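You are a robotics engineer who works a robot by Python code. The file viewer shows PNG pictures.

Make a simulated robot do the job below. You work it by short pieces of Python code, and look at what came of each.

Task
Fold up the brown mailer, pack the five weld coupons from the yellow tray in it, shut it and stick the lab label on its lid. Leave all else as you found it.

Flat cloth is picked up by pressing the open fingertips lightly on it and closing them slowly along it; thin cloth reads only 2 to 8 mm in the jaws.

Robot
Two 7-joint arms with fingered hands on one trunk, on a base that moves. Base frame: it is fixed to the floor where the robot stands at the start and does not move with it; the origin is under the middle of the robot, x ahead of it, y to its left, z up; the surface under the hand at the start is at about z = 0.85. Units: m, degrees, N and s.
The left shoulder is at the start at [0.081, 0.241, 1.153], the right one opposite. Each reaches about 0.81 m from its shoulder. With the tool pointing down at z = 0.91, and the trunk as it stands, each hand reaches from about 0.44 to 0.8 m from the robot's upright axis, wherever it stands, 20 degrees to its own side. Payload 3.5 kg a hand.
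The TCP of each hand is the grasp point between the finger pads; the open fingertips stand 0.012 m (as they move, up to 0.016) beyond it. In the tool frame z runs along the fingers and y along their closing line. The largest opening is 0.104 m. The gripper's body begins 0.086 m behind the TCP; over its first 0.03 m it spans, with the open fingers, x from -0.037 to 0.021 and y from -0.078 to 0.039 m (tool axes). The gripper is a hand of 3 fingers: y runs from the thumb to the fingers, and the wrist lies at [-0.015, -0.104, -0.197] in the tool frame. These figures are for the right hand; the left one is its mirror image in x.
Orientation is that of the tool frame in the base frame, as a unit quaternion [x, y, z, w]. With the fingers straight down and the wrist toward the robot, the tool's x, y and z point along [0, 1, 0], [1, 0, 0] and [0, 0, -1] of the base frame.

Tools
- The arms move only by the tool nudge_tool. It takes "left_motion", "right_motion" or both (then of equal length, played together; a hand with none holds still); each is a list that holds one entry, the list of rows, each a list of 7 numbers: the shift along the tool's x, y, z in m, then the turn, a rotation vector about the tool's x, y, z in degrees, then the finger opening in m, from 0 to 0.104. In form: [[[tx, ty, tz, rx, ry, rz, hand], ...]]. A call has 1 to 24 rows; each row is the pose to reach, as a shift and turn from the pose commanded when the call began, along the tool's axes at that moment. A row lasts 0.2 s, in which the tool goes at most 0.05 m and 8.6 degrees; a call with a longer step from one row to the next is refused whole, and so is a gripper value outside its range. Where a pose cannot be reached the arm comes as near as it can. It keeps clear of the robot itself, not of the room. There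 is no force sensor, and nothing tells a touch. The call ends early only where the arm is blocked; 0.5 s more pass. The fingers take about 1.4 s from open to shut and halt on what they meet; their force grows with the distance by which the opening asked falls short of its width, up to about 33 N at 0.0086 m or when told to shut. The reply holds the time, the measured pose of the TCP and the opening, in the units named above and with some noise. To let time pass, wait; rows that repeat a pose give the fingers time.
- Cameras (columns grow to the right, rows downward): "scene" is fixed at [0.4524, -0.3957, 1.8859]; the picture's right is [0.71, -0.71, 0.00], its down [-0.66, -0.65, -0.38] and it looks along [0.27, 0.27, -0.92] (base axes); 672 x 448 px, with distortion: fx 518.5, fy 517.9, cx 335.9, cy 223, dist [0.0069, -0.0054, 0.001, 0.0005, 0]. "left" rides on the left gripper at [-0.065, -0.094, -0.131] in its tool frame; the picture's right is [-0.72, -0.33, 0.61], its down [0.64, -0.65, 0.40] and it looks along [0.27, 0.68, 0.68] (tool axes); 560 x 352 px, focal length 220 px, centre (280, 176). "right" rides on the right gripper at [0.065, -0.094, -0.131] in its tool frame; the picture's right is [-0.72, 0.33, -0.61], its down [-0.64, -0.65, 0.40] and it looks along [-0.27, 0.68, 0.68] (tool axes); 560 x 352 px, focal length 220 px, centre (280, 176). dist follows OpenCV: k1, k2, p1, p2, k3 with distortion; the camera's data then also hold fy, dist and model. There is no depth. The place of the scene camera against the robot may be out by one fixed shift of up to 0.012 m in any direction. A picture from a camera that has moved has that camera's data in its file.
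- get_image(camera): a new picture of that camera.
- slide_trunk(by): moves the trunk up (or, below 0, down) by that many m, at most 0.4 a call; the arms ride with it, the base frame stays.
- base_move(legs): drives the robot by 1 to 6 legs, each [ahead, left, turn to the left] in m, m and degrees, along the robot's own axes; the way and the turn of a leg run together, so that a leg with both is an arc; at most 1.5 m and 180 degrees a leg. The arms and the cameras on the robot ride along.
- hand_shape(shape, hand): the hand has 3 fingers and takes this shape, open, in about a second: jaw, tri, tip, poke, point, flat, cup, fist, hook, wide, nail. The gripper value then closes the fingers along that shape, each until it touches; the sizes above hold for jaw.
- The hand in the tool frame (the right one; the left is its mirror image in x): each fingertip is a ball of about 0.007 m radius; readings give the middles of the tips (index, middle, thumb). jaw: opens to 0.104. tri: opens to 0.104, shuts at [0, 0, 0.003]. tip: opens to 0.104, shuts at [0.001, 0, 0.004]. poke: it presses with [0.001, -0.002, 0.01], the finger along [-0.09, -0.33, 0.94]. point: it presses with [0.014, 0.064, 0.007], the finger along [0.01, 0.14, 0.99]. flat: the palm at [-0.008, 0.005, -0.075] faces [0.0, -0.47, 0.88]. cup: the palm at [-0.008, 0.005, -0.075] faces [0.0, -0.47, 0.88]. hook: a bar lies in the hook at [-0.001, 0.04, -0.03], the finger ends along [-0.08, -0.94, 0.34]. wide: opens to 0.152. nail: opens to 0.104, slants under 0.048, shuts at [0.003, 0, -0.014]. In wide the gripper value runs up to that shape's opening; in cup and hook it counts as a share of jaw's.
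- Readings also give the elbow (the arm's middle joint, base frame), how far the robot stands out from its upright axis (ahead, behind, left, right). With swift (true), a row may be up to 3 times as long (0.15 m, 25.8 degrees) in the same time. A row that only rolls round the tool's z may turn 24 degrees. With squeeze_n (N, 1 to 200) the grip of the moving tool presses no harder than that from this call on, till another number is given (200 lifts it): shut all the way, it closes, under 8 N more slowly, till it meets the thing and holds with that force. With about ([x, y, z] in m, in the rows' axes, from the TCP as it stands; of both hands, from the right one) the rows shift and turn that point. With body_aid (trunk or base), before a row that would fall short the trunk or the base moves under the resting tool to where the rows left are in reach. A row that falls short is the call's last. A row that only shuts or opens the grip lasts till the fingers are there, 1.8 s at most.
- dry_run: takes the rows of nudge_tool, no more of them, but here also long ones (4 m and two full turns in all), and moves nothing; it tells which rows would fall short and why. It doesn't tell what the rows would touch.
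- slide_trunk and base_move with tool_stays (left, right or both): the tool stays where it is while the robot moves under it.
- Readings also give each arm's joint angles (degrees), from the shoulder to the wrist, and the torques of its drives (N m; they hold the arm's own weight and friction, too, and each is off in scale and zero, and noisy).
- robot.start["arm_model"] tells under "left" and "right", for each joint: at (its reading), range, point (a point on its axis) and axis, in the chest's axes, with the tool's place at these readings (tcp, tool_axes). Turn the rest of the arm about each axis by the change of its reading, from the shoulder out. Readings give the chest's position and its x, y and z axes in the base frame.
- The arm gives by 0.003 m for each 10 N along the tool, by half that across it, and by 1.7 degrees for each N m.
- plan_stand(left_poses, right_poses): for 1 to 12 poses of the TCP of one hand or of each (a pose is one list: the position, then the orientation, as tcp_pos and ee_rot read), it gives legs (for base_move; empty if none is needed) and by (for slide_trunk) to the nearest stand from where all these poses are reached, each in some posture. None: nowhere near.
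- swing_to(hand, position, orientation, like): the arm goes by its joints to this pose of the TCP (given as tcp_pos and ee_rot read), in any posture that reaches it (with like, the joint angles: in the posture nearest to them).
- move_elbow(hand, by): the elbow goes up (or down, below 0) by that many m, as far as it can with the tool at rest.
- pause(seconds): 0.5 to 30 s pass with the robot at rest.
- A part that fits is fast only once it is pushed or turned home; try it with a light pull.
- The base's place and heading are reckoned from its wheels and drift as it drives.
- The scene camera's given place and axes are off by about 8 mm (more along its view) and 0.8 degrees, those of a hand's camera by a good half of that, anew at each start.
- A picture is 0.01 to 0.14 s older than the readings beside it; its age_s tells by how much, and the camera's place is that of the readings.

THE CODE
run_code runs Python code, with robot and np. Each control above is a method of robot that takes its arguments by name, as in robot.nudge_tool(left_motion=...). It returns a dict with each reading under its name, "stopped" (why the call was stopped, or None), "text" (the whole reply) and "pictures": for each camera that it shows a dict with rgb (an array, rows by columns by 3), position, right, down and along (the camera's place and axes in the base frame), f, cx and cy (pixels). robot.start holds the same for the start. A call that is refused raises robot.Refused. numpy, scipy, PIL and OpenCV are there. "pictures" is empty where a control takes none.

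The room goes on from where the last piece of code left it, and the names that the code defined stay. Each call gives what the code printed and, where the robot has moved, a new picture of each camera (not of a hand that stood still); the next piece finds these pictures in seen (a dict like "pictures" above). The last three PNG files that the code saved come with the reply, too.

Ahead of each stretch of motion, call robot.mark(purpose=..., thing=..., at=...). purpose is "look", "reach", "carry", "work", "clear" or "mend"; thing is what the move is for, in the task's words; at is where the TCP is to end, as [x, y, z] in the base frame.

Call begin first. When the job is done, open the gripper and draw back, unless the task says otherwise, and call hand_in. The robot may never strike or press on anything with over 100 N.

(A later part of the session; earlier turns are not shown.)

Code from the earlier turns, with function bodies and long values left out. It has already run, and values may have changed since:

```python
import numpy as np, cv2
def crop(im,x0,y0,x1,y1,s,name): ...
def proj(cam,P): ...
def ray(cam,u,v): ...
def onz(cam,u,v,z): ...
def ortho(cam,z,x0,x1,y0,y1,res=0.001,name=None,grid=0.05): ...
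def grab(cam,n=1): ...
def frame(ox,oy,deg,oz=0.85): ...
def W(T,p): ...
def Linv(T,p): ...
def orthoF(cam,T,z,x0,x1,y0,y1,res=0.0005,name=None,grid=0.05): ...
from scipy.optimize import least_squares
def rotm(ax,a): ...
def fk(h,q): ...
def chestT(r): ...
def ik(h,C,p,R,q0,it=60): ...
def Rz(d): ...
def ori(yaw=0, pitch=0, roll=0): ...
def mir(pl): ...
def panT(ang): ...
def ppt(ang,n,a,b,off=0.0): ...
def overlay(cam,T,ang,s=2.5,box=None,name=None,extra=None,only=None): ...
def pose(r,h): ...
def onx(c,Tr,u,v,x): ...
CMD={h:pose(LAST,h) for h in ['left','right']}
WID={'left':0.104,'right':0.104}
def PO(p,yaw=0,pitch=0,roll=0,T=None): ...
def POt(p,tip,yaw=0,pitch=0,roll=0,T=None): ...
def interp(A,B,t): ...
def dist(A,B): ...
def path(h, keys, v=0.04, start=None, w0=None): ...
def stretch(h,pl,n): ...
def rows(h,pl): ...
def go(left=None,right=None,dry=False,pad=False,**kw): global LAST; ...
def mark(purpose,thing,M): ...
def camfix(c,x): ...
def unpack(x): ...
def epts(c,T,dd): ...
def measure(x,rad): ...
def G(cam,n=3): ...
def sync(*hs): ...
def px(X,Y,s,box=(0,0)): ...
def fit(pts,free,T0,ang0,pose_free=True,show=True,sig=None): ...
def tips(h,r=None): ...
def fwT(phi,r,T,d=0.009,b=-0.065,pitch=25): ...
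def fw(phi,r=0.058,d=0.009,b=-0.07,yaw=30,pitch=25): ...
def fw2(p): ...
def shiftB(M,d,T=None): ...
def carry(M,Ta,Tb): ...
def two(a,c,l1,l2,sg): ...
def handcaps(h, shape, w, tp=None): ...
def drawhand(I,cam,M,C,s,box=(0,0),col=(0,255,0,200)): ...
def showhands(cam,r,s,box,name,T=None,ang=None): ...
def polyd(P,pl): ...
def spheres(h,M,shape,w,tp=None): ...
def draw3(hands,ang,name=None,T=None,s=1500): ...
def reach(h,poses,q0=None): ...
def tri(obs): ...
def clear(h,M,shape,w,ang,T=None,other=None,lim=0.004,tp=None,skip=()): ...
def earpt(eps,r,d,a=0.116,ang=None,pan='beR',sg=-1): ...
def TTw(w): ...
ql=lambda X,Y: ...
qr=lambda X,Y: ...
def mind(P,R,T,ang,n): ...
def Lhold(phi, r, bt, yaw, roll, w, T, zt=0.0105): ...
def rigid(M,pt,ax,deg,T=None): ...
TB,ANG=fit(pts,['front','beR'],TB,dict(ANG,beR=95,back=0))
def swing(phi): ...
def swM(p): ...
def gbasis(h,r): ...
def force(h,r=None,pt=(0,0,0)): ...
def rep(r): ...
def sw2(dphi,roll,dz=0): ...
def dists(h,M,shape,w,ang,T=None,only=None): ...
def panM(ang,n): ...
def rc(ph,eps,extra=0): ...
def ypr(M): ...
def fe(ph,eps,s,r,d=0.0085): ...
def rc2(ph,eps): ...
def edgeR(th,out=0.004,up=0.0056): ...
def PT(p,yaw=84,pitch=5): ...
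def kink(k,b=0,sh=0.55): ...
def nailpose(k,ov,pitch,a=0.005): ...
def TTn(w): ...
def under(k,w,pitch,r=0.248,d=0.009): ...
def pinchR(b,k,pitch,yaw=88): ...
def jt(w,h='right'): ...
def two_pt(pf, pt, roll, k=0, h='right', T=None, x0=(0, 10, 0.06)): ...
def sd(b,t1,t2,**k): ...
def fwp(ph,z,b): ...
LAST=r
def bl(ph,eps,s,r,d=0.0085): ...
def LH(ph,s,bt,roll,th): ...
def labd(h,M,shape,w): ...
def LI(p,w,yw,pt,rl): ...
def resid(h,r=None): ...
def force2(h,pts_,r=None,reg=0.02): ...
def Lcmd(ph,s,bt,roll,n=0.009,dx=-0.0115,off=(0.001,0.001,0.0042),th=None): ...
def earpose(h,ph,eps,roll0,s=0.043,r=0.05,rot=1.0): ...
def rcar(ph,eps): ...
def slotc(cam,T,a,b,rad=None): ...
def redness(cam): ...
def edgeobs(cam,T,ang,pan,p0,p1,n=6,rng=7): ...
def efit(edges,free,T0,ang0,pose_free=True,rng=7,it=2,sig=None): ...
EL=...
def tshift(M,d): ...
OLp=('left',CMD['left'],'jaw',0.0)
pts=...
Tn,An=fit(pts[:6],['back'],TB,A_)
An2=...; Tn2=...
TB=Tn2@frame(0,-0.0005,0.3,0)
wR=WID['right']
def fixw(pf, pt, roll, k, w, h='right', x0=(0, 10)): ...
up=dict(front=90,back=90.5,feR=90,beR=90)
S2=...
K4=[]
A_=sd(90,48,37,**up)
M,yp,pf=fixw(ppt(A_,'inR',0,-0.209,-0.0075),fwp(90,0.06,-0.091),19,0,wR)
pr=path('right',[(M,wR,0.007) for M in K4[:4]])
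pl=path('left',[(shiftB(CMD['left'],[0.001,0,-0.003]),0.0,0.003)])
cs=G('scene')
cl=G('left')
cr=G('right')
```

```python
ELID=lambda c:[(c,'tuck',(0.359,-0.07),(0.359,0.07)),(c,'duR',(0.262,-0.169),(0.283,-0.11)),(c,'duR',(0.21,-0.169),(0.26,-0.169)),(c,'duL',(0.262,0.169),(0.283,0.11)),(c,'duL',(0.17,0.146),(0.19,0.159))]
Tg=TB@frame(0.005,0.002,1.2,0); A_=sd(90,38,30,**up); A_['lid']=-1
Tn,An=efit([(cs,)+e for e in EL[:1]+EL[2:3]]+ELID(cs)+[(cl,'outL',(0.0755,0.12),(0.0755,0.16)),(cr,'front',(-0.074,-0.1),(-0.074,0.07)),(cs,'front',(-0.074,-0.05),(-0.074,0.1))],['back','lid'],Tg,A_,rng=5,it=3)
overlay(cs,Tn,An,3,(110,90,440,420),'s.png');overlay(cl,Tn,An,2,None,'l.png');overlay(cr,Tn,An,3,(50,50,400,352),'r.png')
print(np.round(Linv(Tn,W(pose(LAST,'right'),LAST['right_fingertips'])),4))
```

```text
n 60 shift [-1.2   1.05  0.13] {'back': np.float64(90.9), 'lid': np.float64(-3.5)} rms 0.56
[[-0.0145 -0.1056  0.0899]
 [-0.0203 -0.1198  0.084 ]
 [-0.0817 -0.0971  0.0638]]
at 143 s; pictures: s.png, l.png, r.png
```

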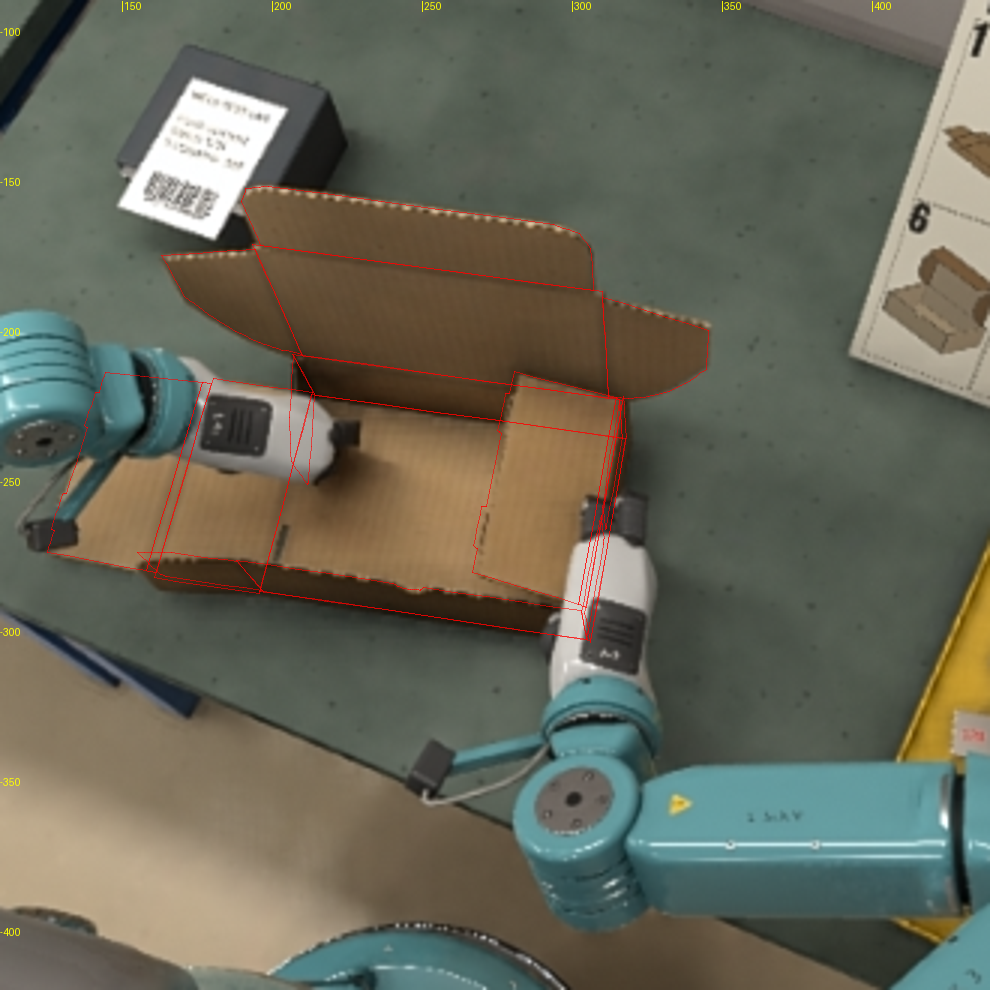

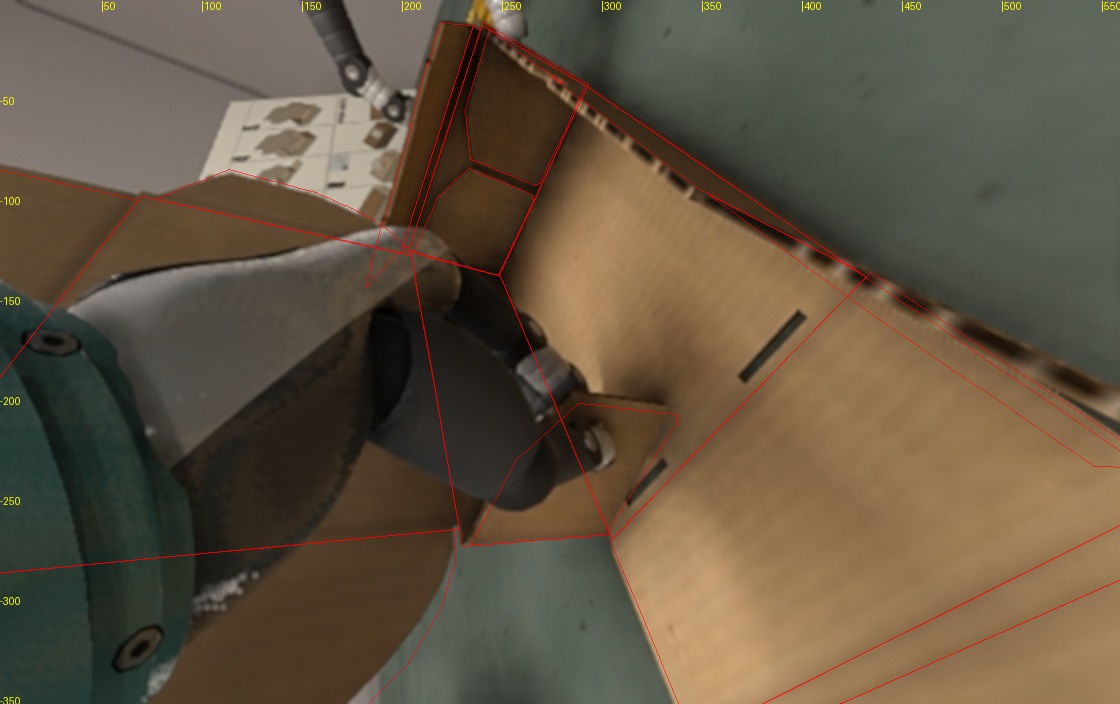

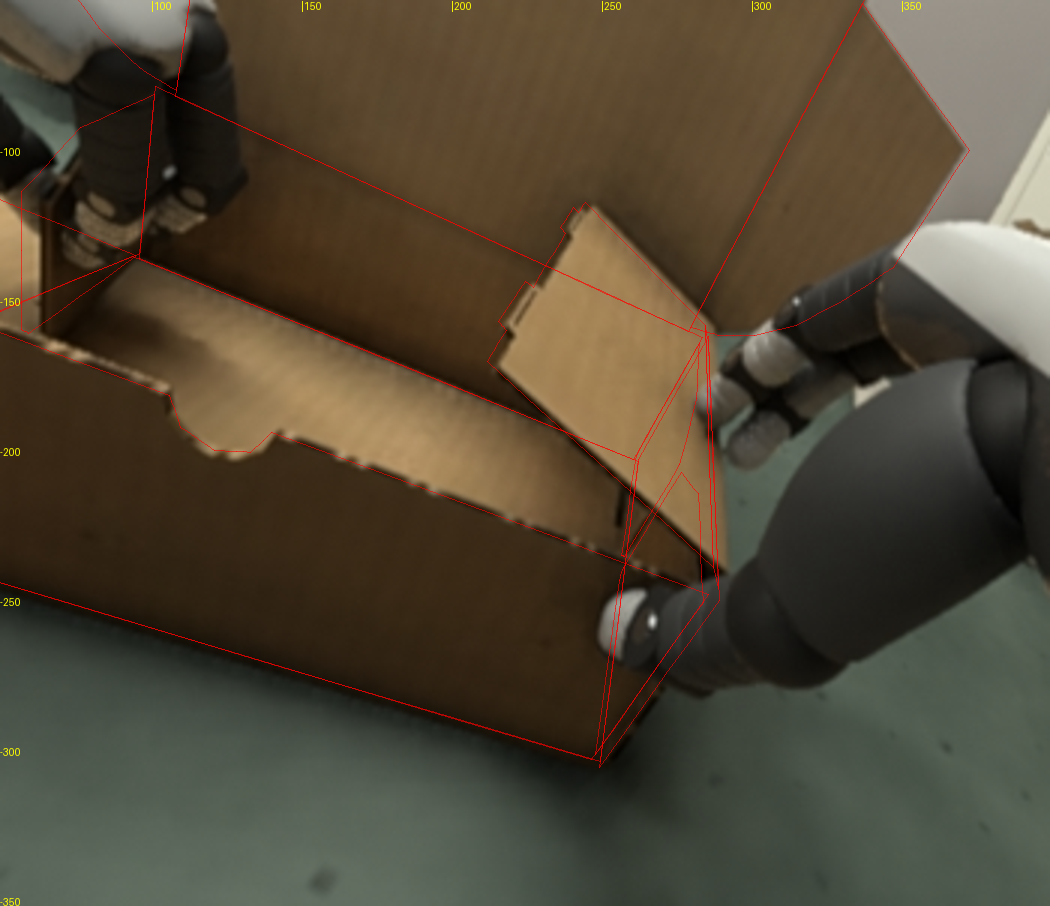

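```python
TB=Tn@frame(0,-0.001,0,0); ANG.update(back=91,lid=-3.5,front=90,outR=90,stR=38,inR=30); up=dict(front=90,back=91,feR=90,beR=90)
def hoodpose(t1,t2,k,r,roll,bt,zt,off=0.005,d=0.0075,w=None,b=90):
    A_=sd(b,t1,t2,**up); w=wR if w is None else w
    M,yp,pf=fixw(ppt(A_,'inR',0,-(0.195+r),-d),fwp(90,zt,bt)-[off,0,0],roll,k,w)
    print(t1+t2,pf,yp,roll,clear('right',M,'jaw',w,A_,lim=0.003,other=OLp)); return M
K5=[hoodpose(34,27,0,0.017,17,-0.093,0.064),hoodpose(36,30,0,0.028,14,-0.088,0.064),hoodpose(41,36,0,0.04,8,-0.082,0.062),hoodpose(47,43,1,0.032,3,-0.076,0.06),hoodpose(55,52,1,0.033,0,-0.072,0.058)]
K6=[hoodpose(64,61,1,0.031,-3,-0.072,0.054),hoodpose(73,71,1,0.029,-6,-0.075,0.05),hoodpose(82,81,1,0.028,-10,-0.08,0.048),hoodpose(90,90,1,0.027,-13,-0.086,0.047)]
print(reach('right',K5+K6,q0=LAST['right_joint angles']))
print(robot.dry_run(right_motion=rows('right',[(M,wR) for M in K5+K6]))['text'])
```

```text
61 [-0.0154 -0.0994  0.0954] [-10.  23.] 17 index1|inR:-1 middle1|inR:3 middle1|stR:3
66 [-0.0166 -0.0879  0.0987] [-5. 26.] 14 index1|inR:-1 middle1|inR:2
77 [-0.0171 -0.0726  0.0963] [ 3. 26.] 8 index1|inR:-1 middle1|inR:1
90 [-0.0128 -0.0774  0.087 ] [ 7. 22.] 3 middle1|inR:-1 index1|inR:-0
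107 [-0.0103 -0.075   0.0763] [ 6. 15.] 0 middle1|inR:-1
125 [-0.0093 -0.0785  0.0662] [ 3. 10.] -3 middle1|inR:-1
144 [-0.009  -0.0847  0.0577] [1. 6.] -6 middle1|inR:-1
163 [-0.0091 -0.0922  0.0511] [-1.  2.] -10 middle1|inR:-1
180 [-0.0093 -0.1     0.0477] [-2. -0.] -13 middle1|inR:-1 middle2|inR:1
[5, 5, 6, 7, 11, 14, 17, 18, 20]
every row is in reach
right fingertips at the last pose, as now bent (base frame): [[0.628, -0.107, 0.895], [0.633, -0.123, 0.899], [0.571, -0.152, 0.897]]
at 143 s; pictures: scene
```

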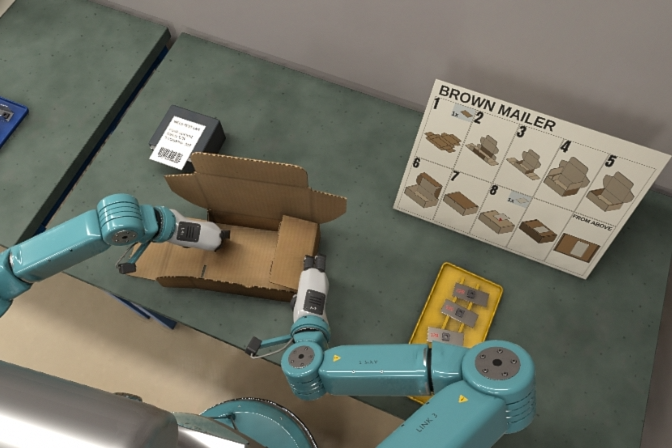

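```python
pr=path('right',[(M,wR,0.008) for M in K5]); print(len(pr))
mark('work','mailer right inner wall',K6[-1])
r=go(right=pr)
print(np.round(tips('right'),4),np.round(tips('left'),4))
cs=G('scene'); cl=G('left'); cr=G('right')
A_=sd(90,55,52,**up)
overlay(cs,TB,A_,3,(110,90,440,420),'s.png');overlay(cl,TB,A_,4,(100,0,380,200),'l.png');overlay(cr,TB,A_,3,(50,50,400,352),'r.png')
```

```text
8
t 145.2 stopped None
  left box [0.0216 0.0949 0.0395] err mm [ 3.2 -0.9  9.9] deg 1.0 w 0.0015 jaw q [46.3, 37.8, -51.4, 110.6, 57.5, -62.1, -36.6]
     tips [[-0.0044, 0.0006, 0.0017], [0.0107, -0.0014, 0.0015], [-0.0006, -0.0109, 0.0014]] tq [1.07, 1.6, -2.06, -0.12, 0.98, -1.45, 0.16] elbow [-0.19   0.428  0.179]
  right box [-0.0491 -0.0685  0.0717] err mm [ 1.2 -0.4  1.4] deg 0.6 w 0.0654 jaw q [92.7, 31.2, -116.4, 134.1, 14.7, -83.7, 107.1]
     tips [[0.0062, 0.0393, 0.0039], [-0.0106, 0.0401, 0.0037], [-0.0001, -0.04, 0.0033]] tq [11.14, 0.06, 3.7, 2.72, 0.11, 0.47, 0.24] elbow [-0.169 -0.361  0.33 ]
  TEXT: ["right joints allow a turn about the tool's z of: [70.0, -80.0]"]
  force L [ -2.6  -3.4 -20. ] R [-0.5  1.4 -5.9]
[[-0.011  -0.0582  0.0781]
 [-0.0085 -0.0748  0.0786]
 [-0.0866 -0.0727  0.0581]] [[0.0181 0.0943 0.0363]
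 [0.0321 0.0964 0.0419]
 [0.0215 0.1058 0.0379]]
at 145 s; pictures: scene, right, s.png, l.png, r.png
```

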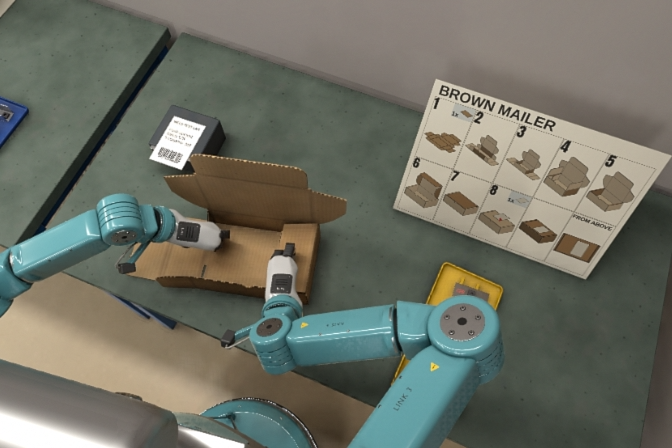

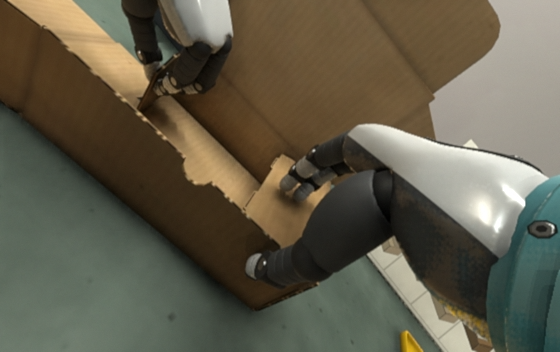

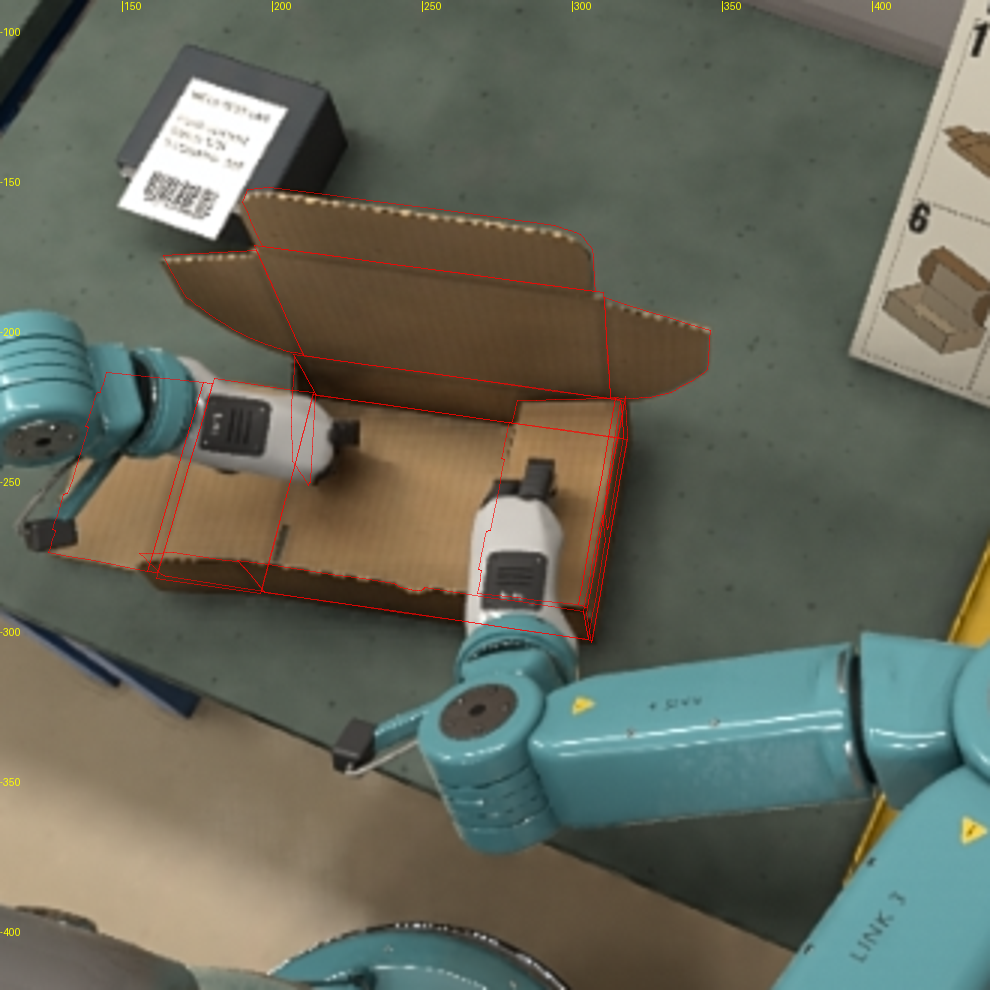

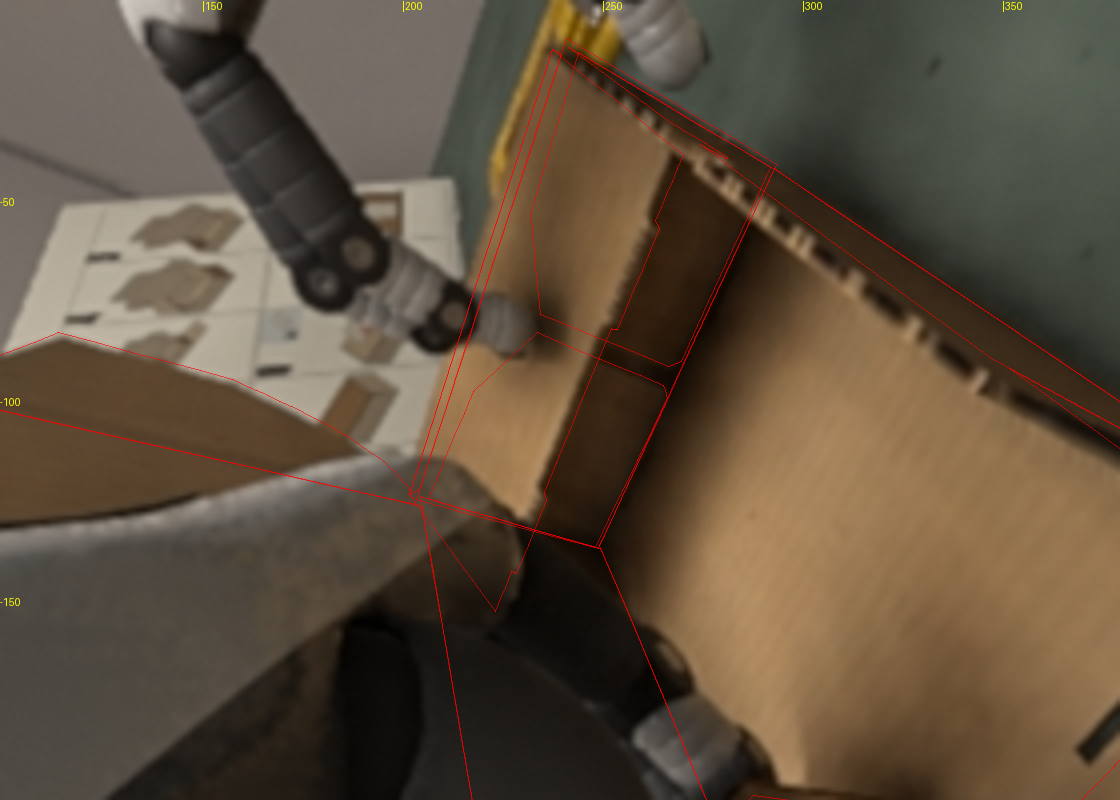

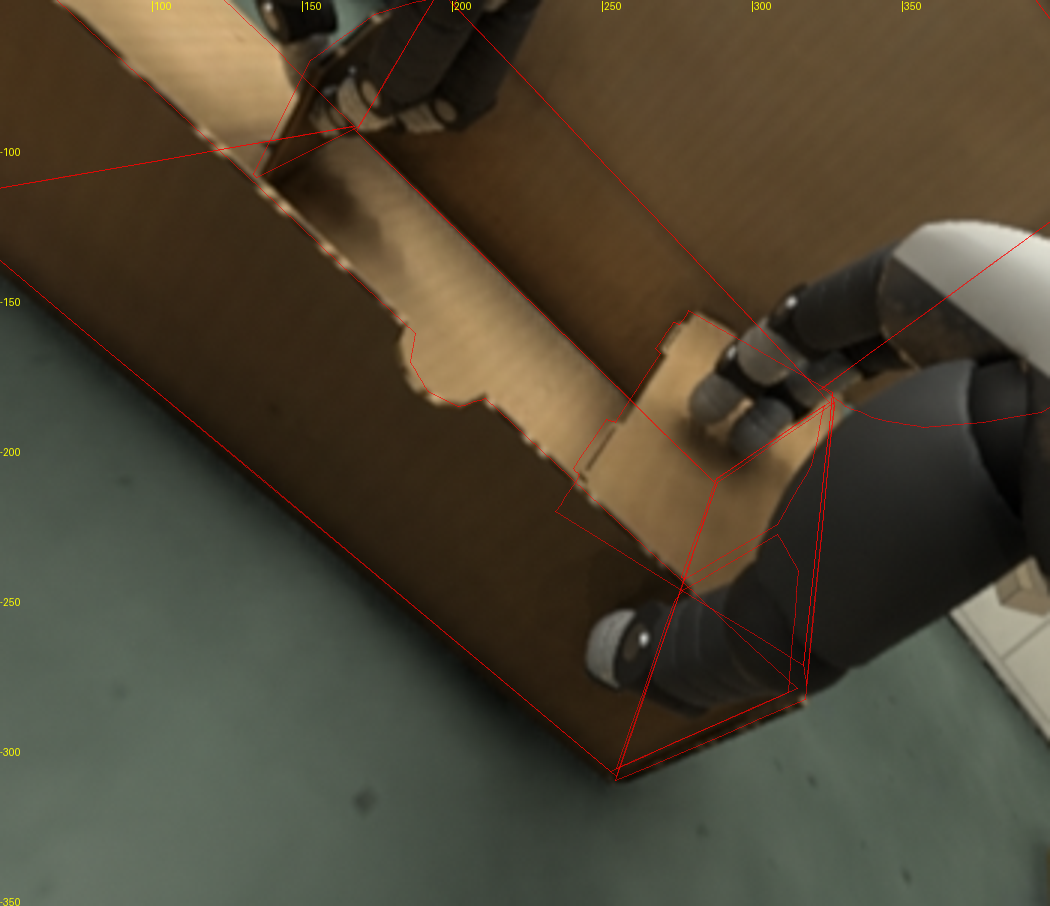

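```python
Kx=K6+[shiftB(K6[-1],[0,-0.005,-0.002])]
pr=path('right',[(M,wR,0.007) for M in Kx]); print(len(pr))
r=go(right=pr)
print(r['text'][:300])
print(np.round(tips('right'),4),np.round(tips('left'),4))
cs=G('scene'); cl=G('left'); cr=G('right')
A_=sd(90,90,90,**up)
overlay(cs,TB,A_,3,(110,90,440,420),'s.png');overlay(cl,TB,A_,4,(100,0,380,200),'l.png');overlay(cr,TB,A_,3,(50,50,400,352),'r.png')
```

```text
9
t 147.5 stopped None
  left box [0.0196 0.0947 0.0397] err mm [ 1.2 -1.2 10.1] deg 1.0 w 0.0016 jaw q [46.1, 37.7, -51.5, 110.6, 57.6, -61.9, -36.7]
     tips [[-0.0044, 0.0006, 0.0017], [0.0114, -0.0004, 0.002], [0.0, -0.0111, 0.0007]] tq [1.94, 3.77, -0.49, -0.88, -0.01, -1.56, 0.08] elbow [-0.189  0.425  0.179]
  right box [-0.0478 -0.0895  0.0488] err mm [0.4 2.4 1.5] deg 1.0 w 0.0645 jaw q [94.4, 22.7, -112.6, 121.9, 40.1, -89.7, 99.5]
     tips [[0.0062, 0.0393, 0.0039], [-0.0103, 0.0383, 0.0046], [-0.0001, -0.04, 0.0033]] tq [13.53, 2.24, 2.89, 0.56, 0.17, -1.84, 0.2] elbow [-0.147 -0.323  0.338]
  TEXT: ["right joints allow a turn about the tool's z of: [90.0, -240.0]"]
  force L [  0.1   0.  -18.4] R [-0.4 -8.2 -2.1]
clock: 147.5
left_tcp_pos: [0.5416, 0.0531, 0.891]
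left_ee_rot: [0.931, 0.318, 0.173, -0.056]
left_gripper_width: 0.0016
left_shape: jaw
left_fingertips: [[-0.0044, 0.0006, 0.0017], [0.0114, -0.0004, 0.002], [0.0, -0.0111, 0.0007]]
left_joint angles: [46.1, 37.7, -51.5, 110.6, 57.6, -61.9, -36.7]
le
[[-0.0084 -0.0852  0.0437]
 [-0.0097 -0.1015  0.0466]
 [-0.0878 -0.0894  0.0455]] [[0.0161 0.094  0.0365]
 [0.031  0.0951 0.0419]
 [0.0198 0.1057 0.039 ]]
at 148 s; pictures: scene, right, s.png, l.png, r.png
```

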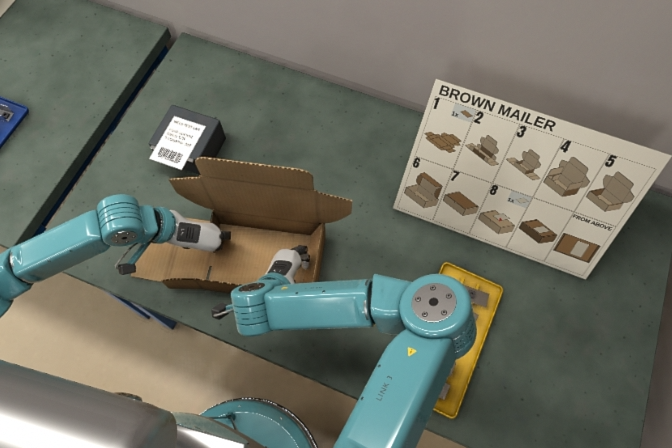

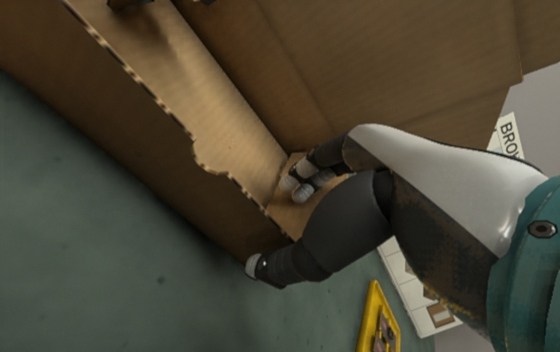

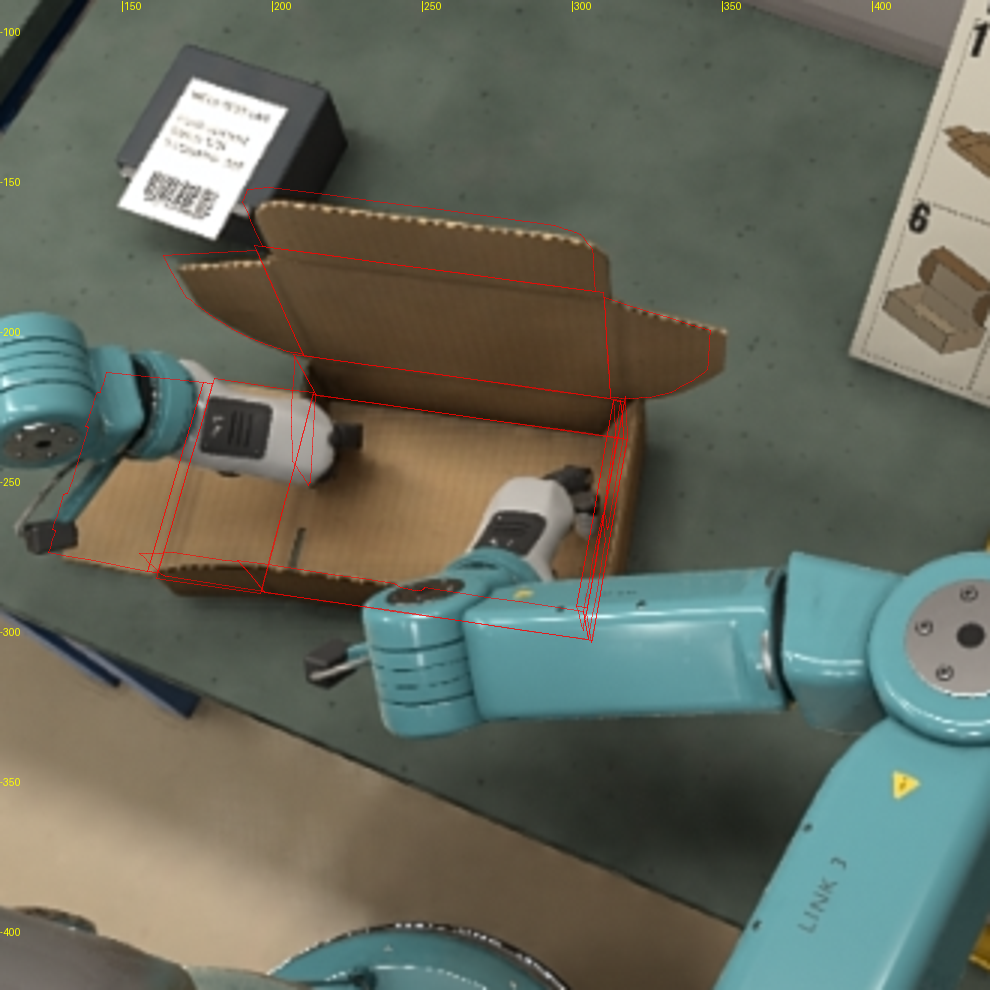

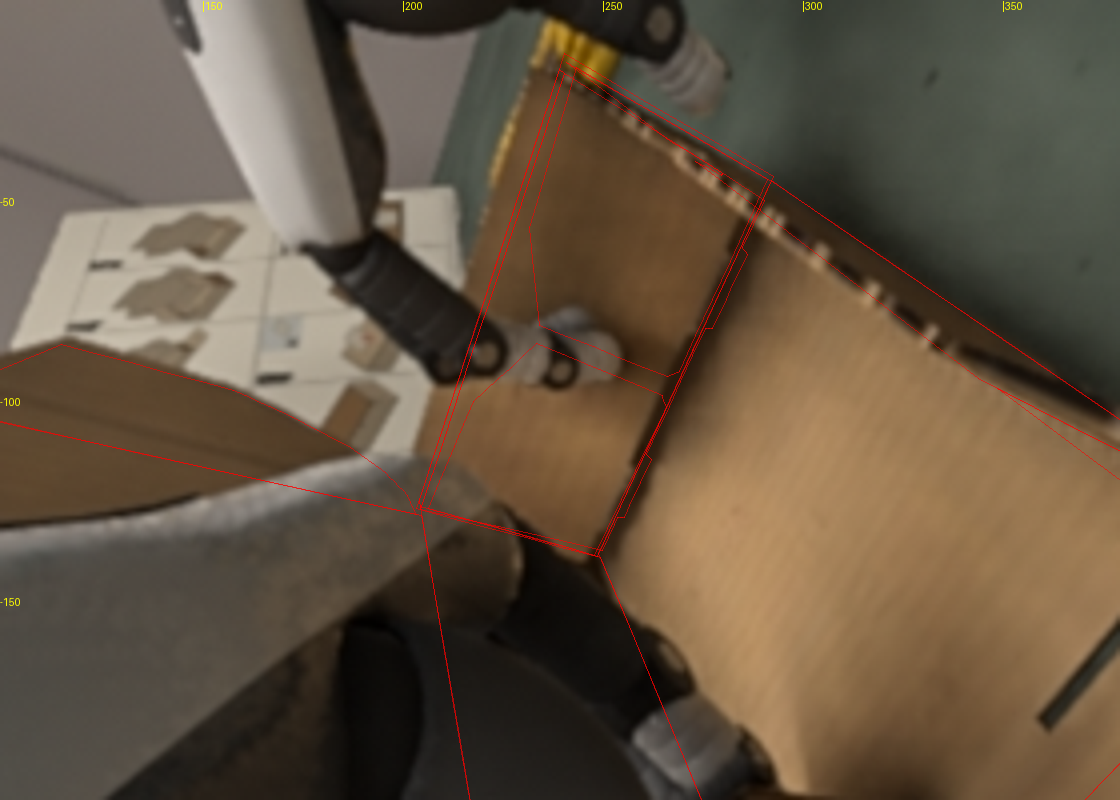

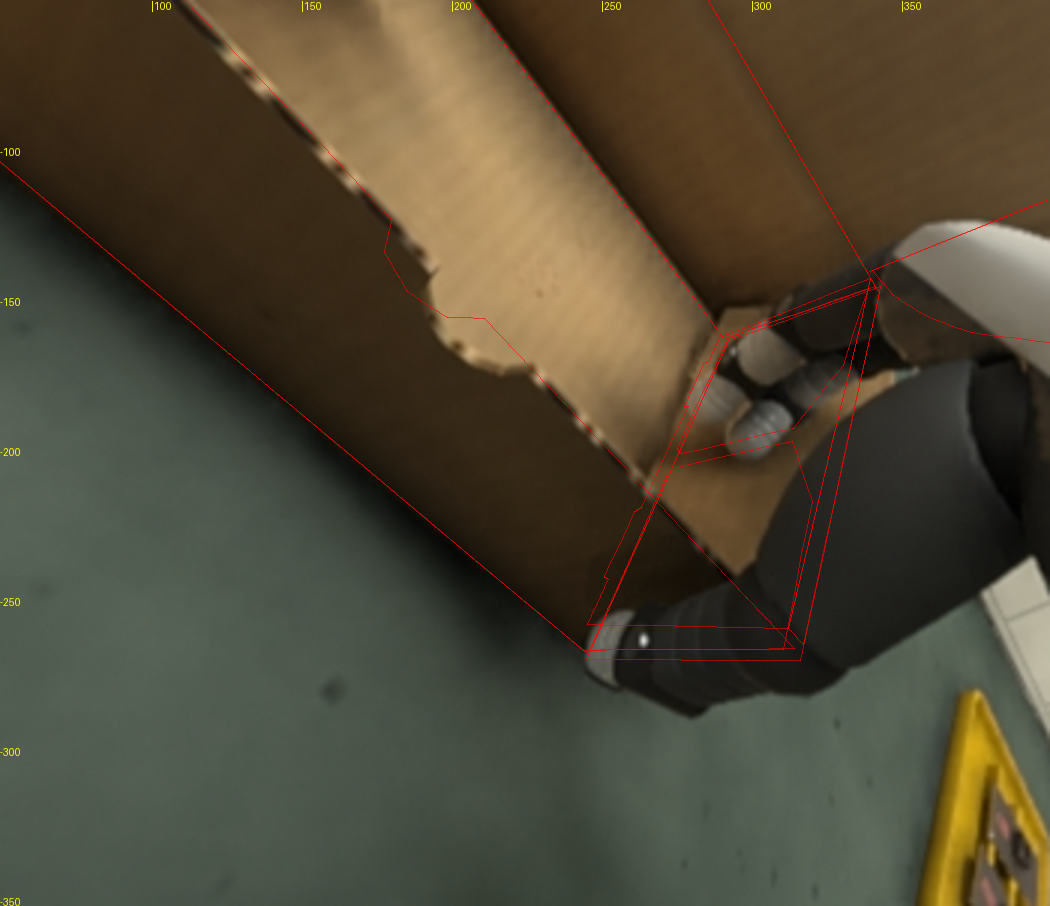

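```python
print(r['text'][-700:])
Tg=TB@frame(-0.001,-0.010,0.5,0); A_=sd(85,85,85,**up); A_.update(lid=-2,beL=88)
Tn,An=efit([(cs,)+e for e in EL[:1]+EL[2:3]]+ELID(cs)+[(cl,'outL',(0.0755,0.125),(0.0755,0.16)),(cr,'front',(-0.074,-0.1),(-0.074,0.07)),(cs,'front',(-0.074,0.03),(-0.074,0.1))],['back','lid'],Tg,A_,rng=5,it=3)
Tn=Tn@frame(0,-0.001,0,0)
overlay(cs,Tn,An,7,(250,190,350,290),'s.png');overlay(cl,Tn,An,2,None,'l.png');overlay(cr,Tn,An,3,(50,50,400,352),'r.png')
print(np.round(Linv(Tn,W(pose(LAST,'right'),LAST['right_fingertips'])),4))
```

```text
998, -0.1342, 0.9001]
right_ee_rot: [0.451, 0.886, -0.049, 0.099]
right_gripper_width: 0.0645
right_shape: jaw
right_fingertips: [[0.0062, 0.0393, 0.0039], [-0.0103, 0.0383, 0.0046], [-0.0001, -0.04, 0.0033]]
right_joint angles: [94.4, 22.7, -112.6, 121.9, 40.1, -89.7, 99.5]
right_joint torques: [13.53, 2.24, 2.89, 0.56, 0.17, -1.84, 0.2]
right_elbow: [0.6621, -0.38, 1.189]
right joints allow a turn about the tool's z of: [90.0, -240.0]
trunk travel left (down, up): [-0.31, 0.445]
robot x, y, heading: [0.1917, -0.2807, 32.1]
stands out: [0.501, 0.24, 0.482, 0.398]
chest position: [0.221, -0.2593, 1.2165]
chest axes: [[0.8436, 0.5239, -0.118], [-0.5276, 0.8495, -0.0003], [0.1, 0.0625, 0.993]]
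n 58 shift [ 2.2  -0.26  0.17] {'back': np.float64(90.6), 'lid': np.float64(-0.9)} rms 0.64
[[-0.0104 -0.0739  0.0437]
 [-0.012  -0.0901  0.0466]
 [-0.0899 -0.0772  0.0455]]
at 148 s; pictures: s.png, l.png, r.png
```

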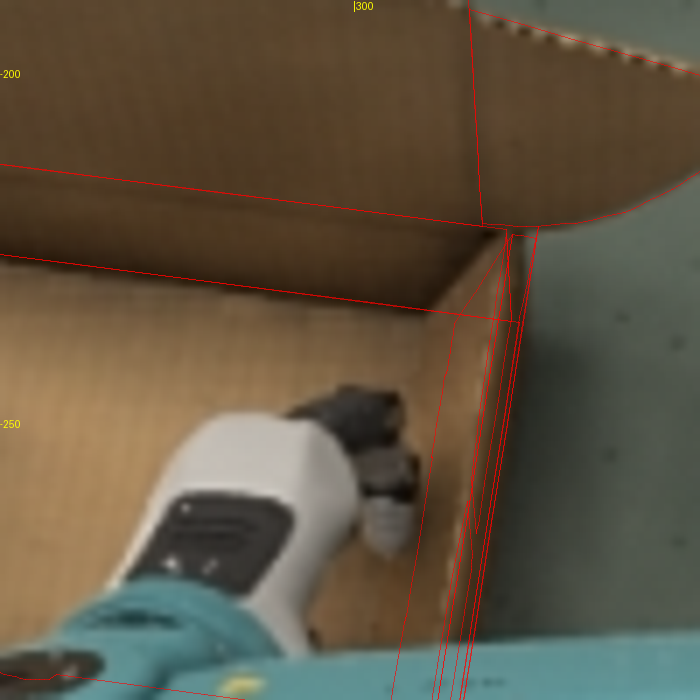

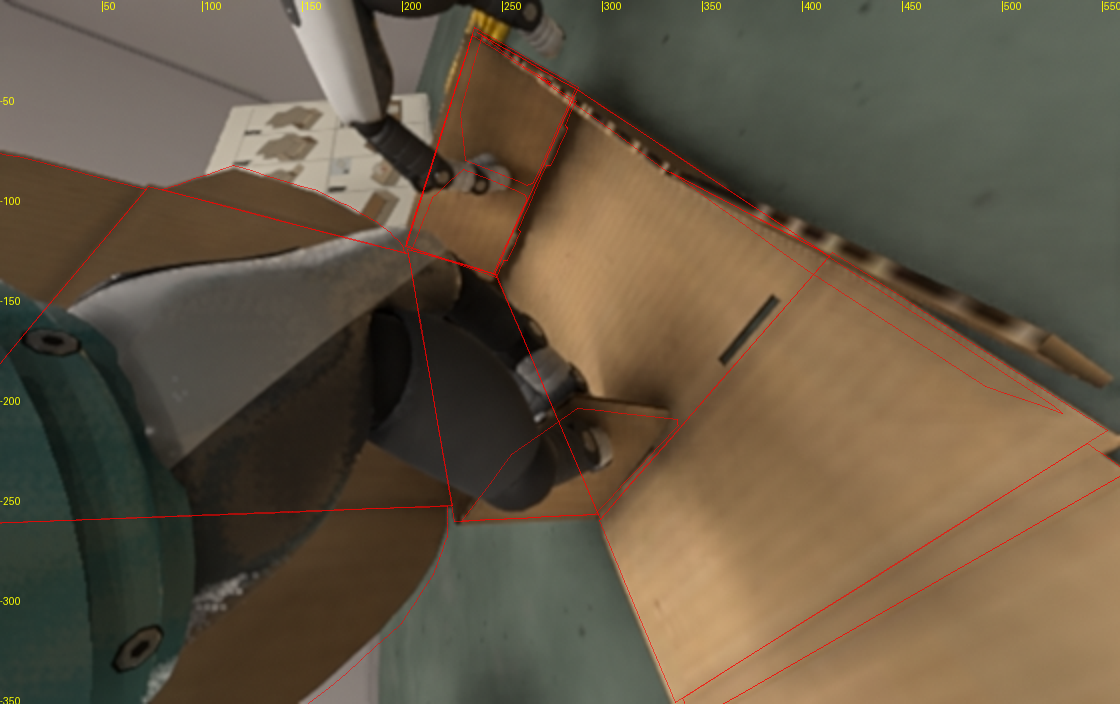

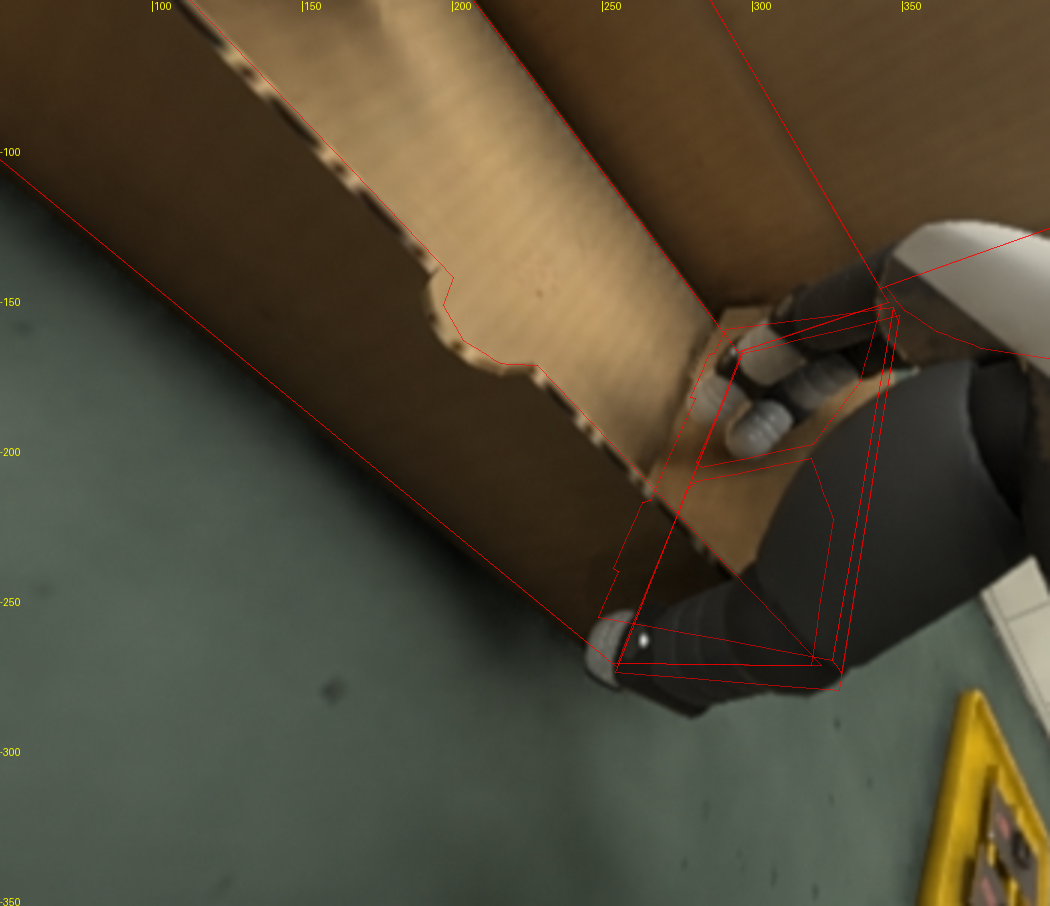

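```python
import inspect
TB=Tn
cs=G('scene',4); cl=G('left',3); cr=G('right',3)
A_=dict(An,outR=86,stR=85,inR=80)
overlay(cs,TB,A_,3.2,(230,60,560,400),'s.png')
overlay(cl,TB,A_,2.5,None,'l.png')
overlay(cr,TB,A_,2.5,None,'r.png')
print(tips('left'),tips('right'),ypr(CMD['right']),Linv(TB,CMD['right'][:3,3]),Linv(TB,pose(LAST,'right')[:3,3]))
print(force('left'),force('right'))
```

```text
[[0.01616386 0.10506791 0.03651843]
 [0.03103402 0.10599928 0.04187946]
 [0.01999411 0.11675676 0.03895765]] [[-0.01043953 -0.07388302  0.0437065 ]
 [-0.01200729 -0.09008982  0.04664276]
 [-0.08990453 -0.07715591  0.04547893]] [ -3.  -0. -13.] [-0.05032711 -0.08009308  0.04730446] [-0.04990801 -0.07771533  0.04877523]
[  0.1   0.  -18.4] [-0.5 -8.2 -2.1]
at 148 s; pictures: s.png, l.png, r.png
```

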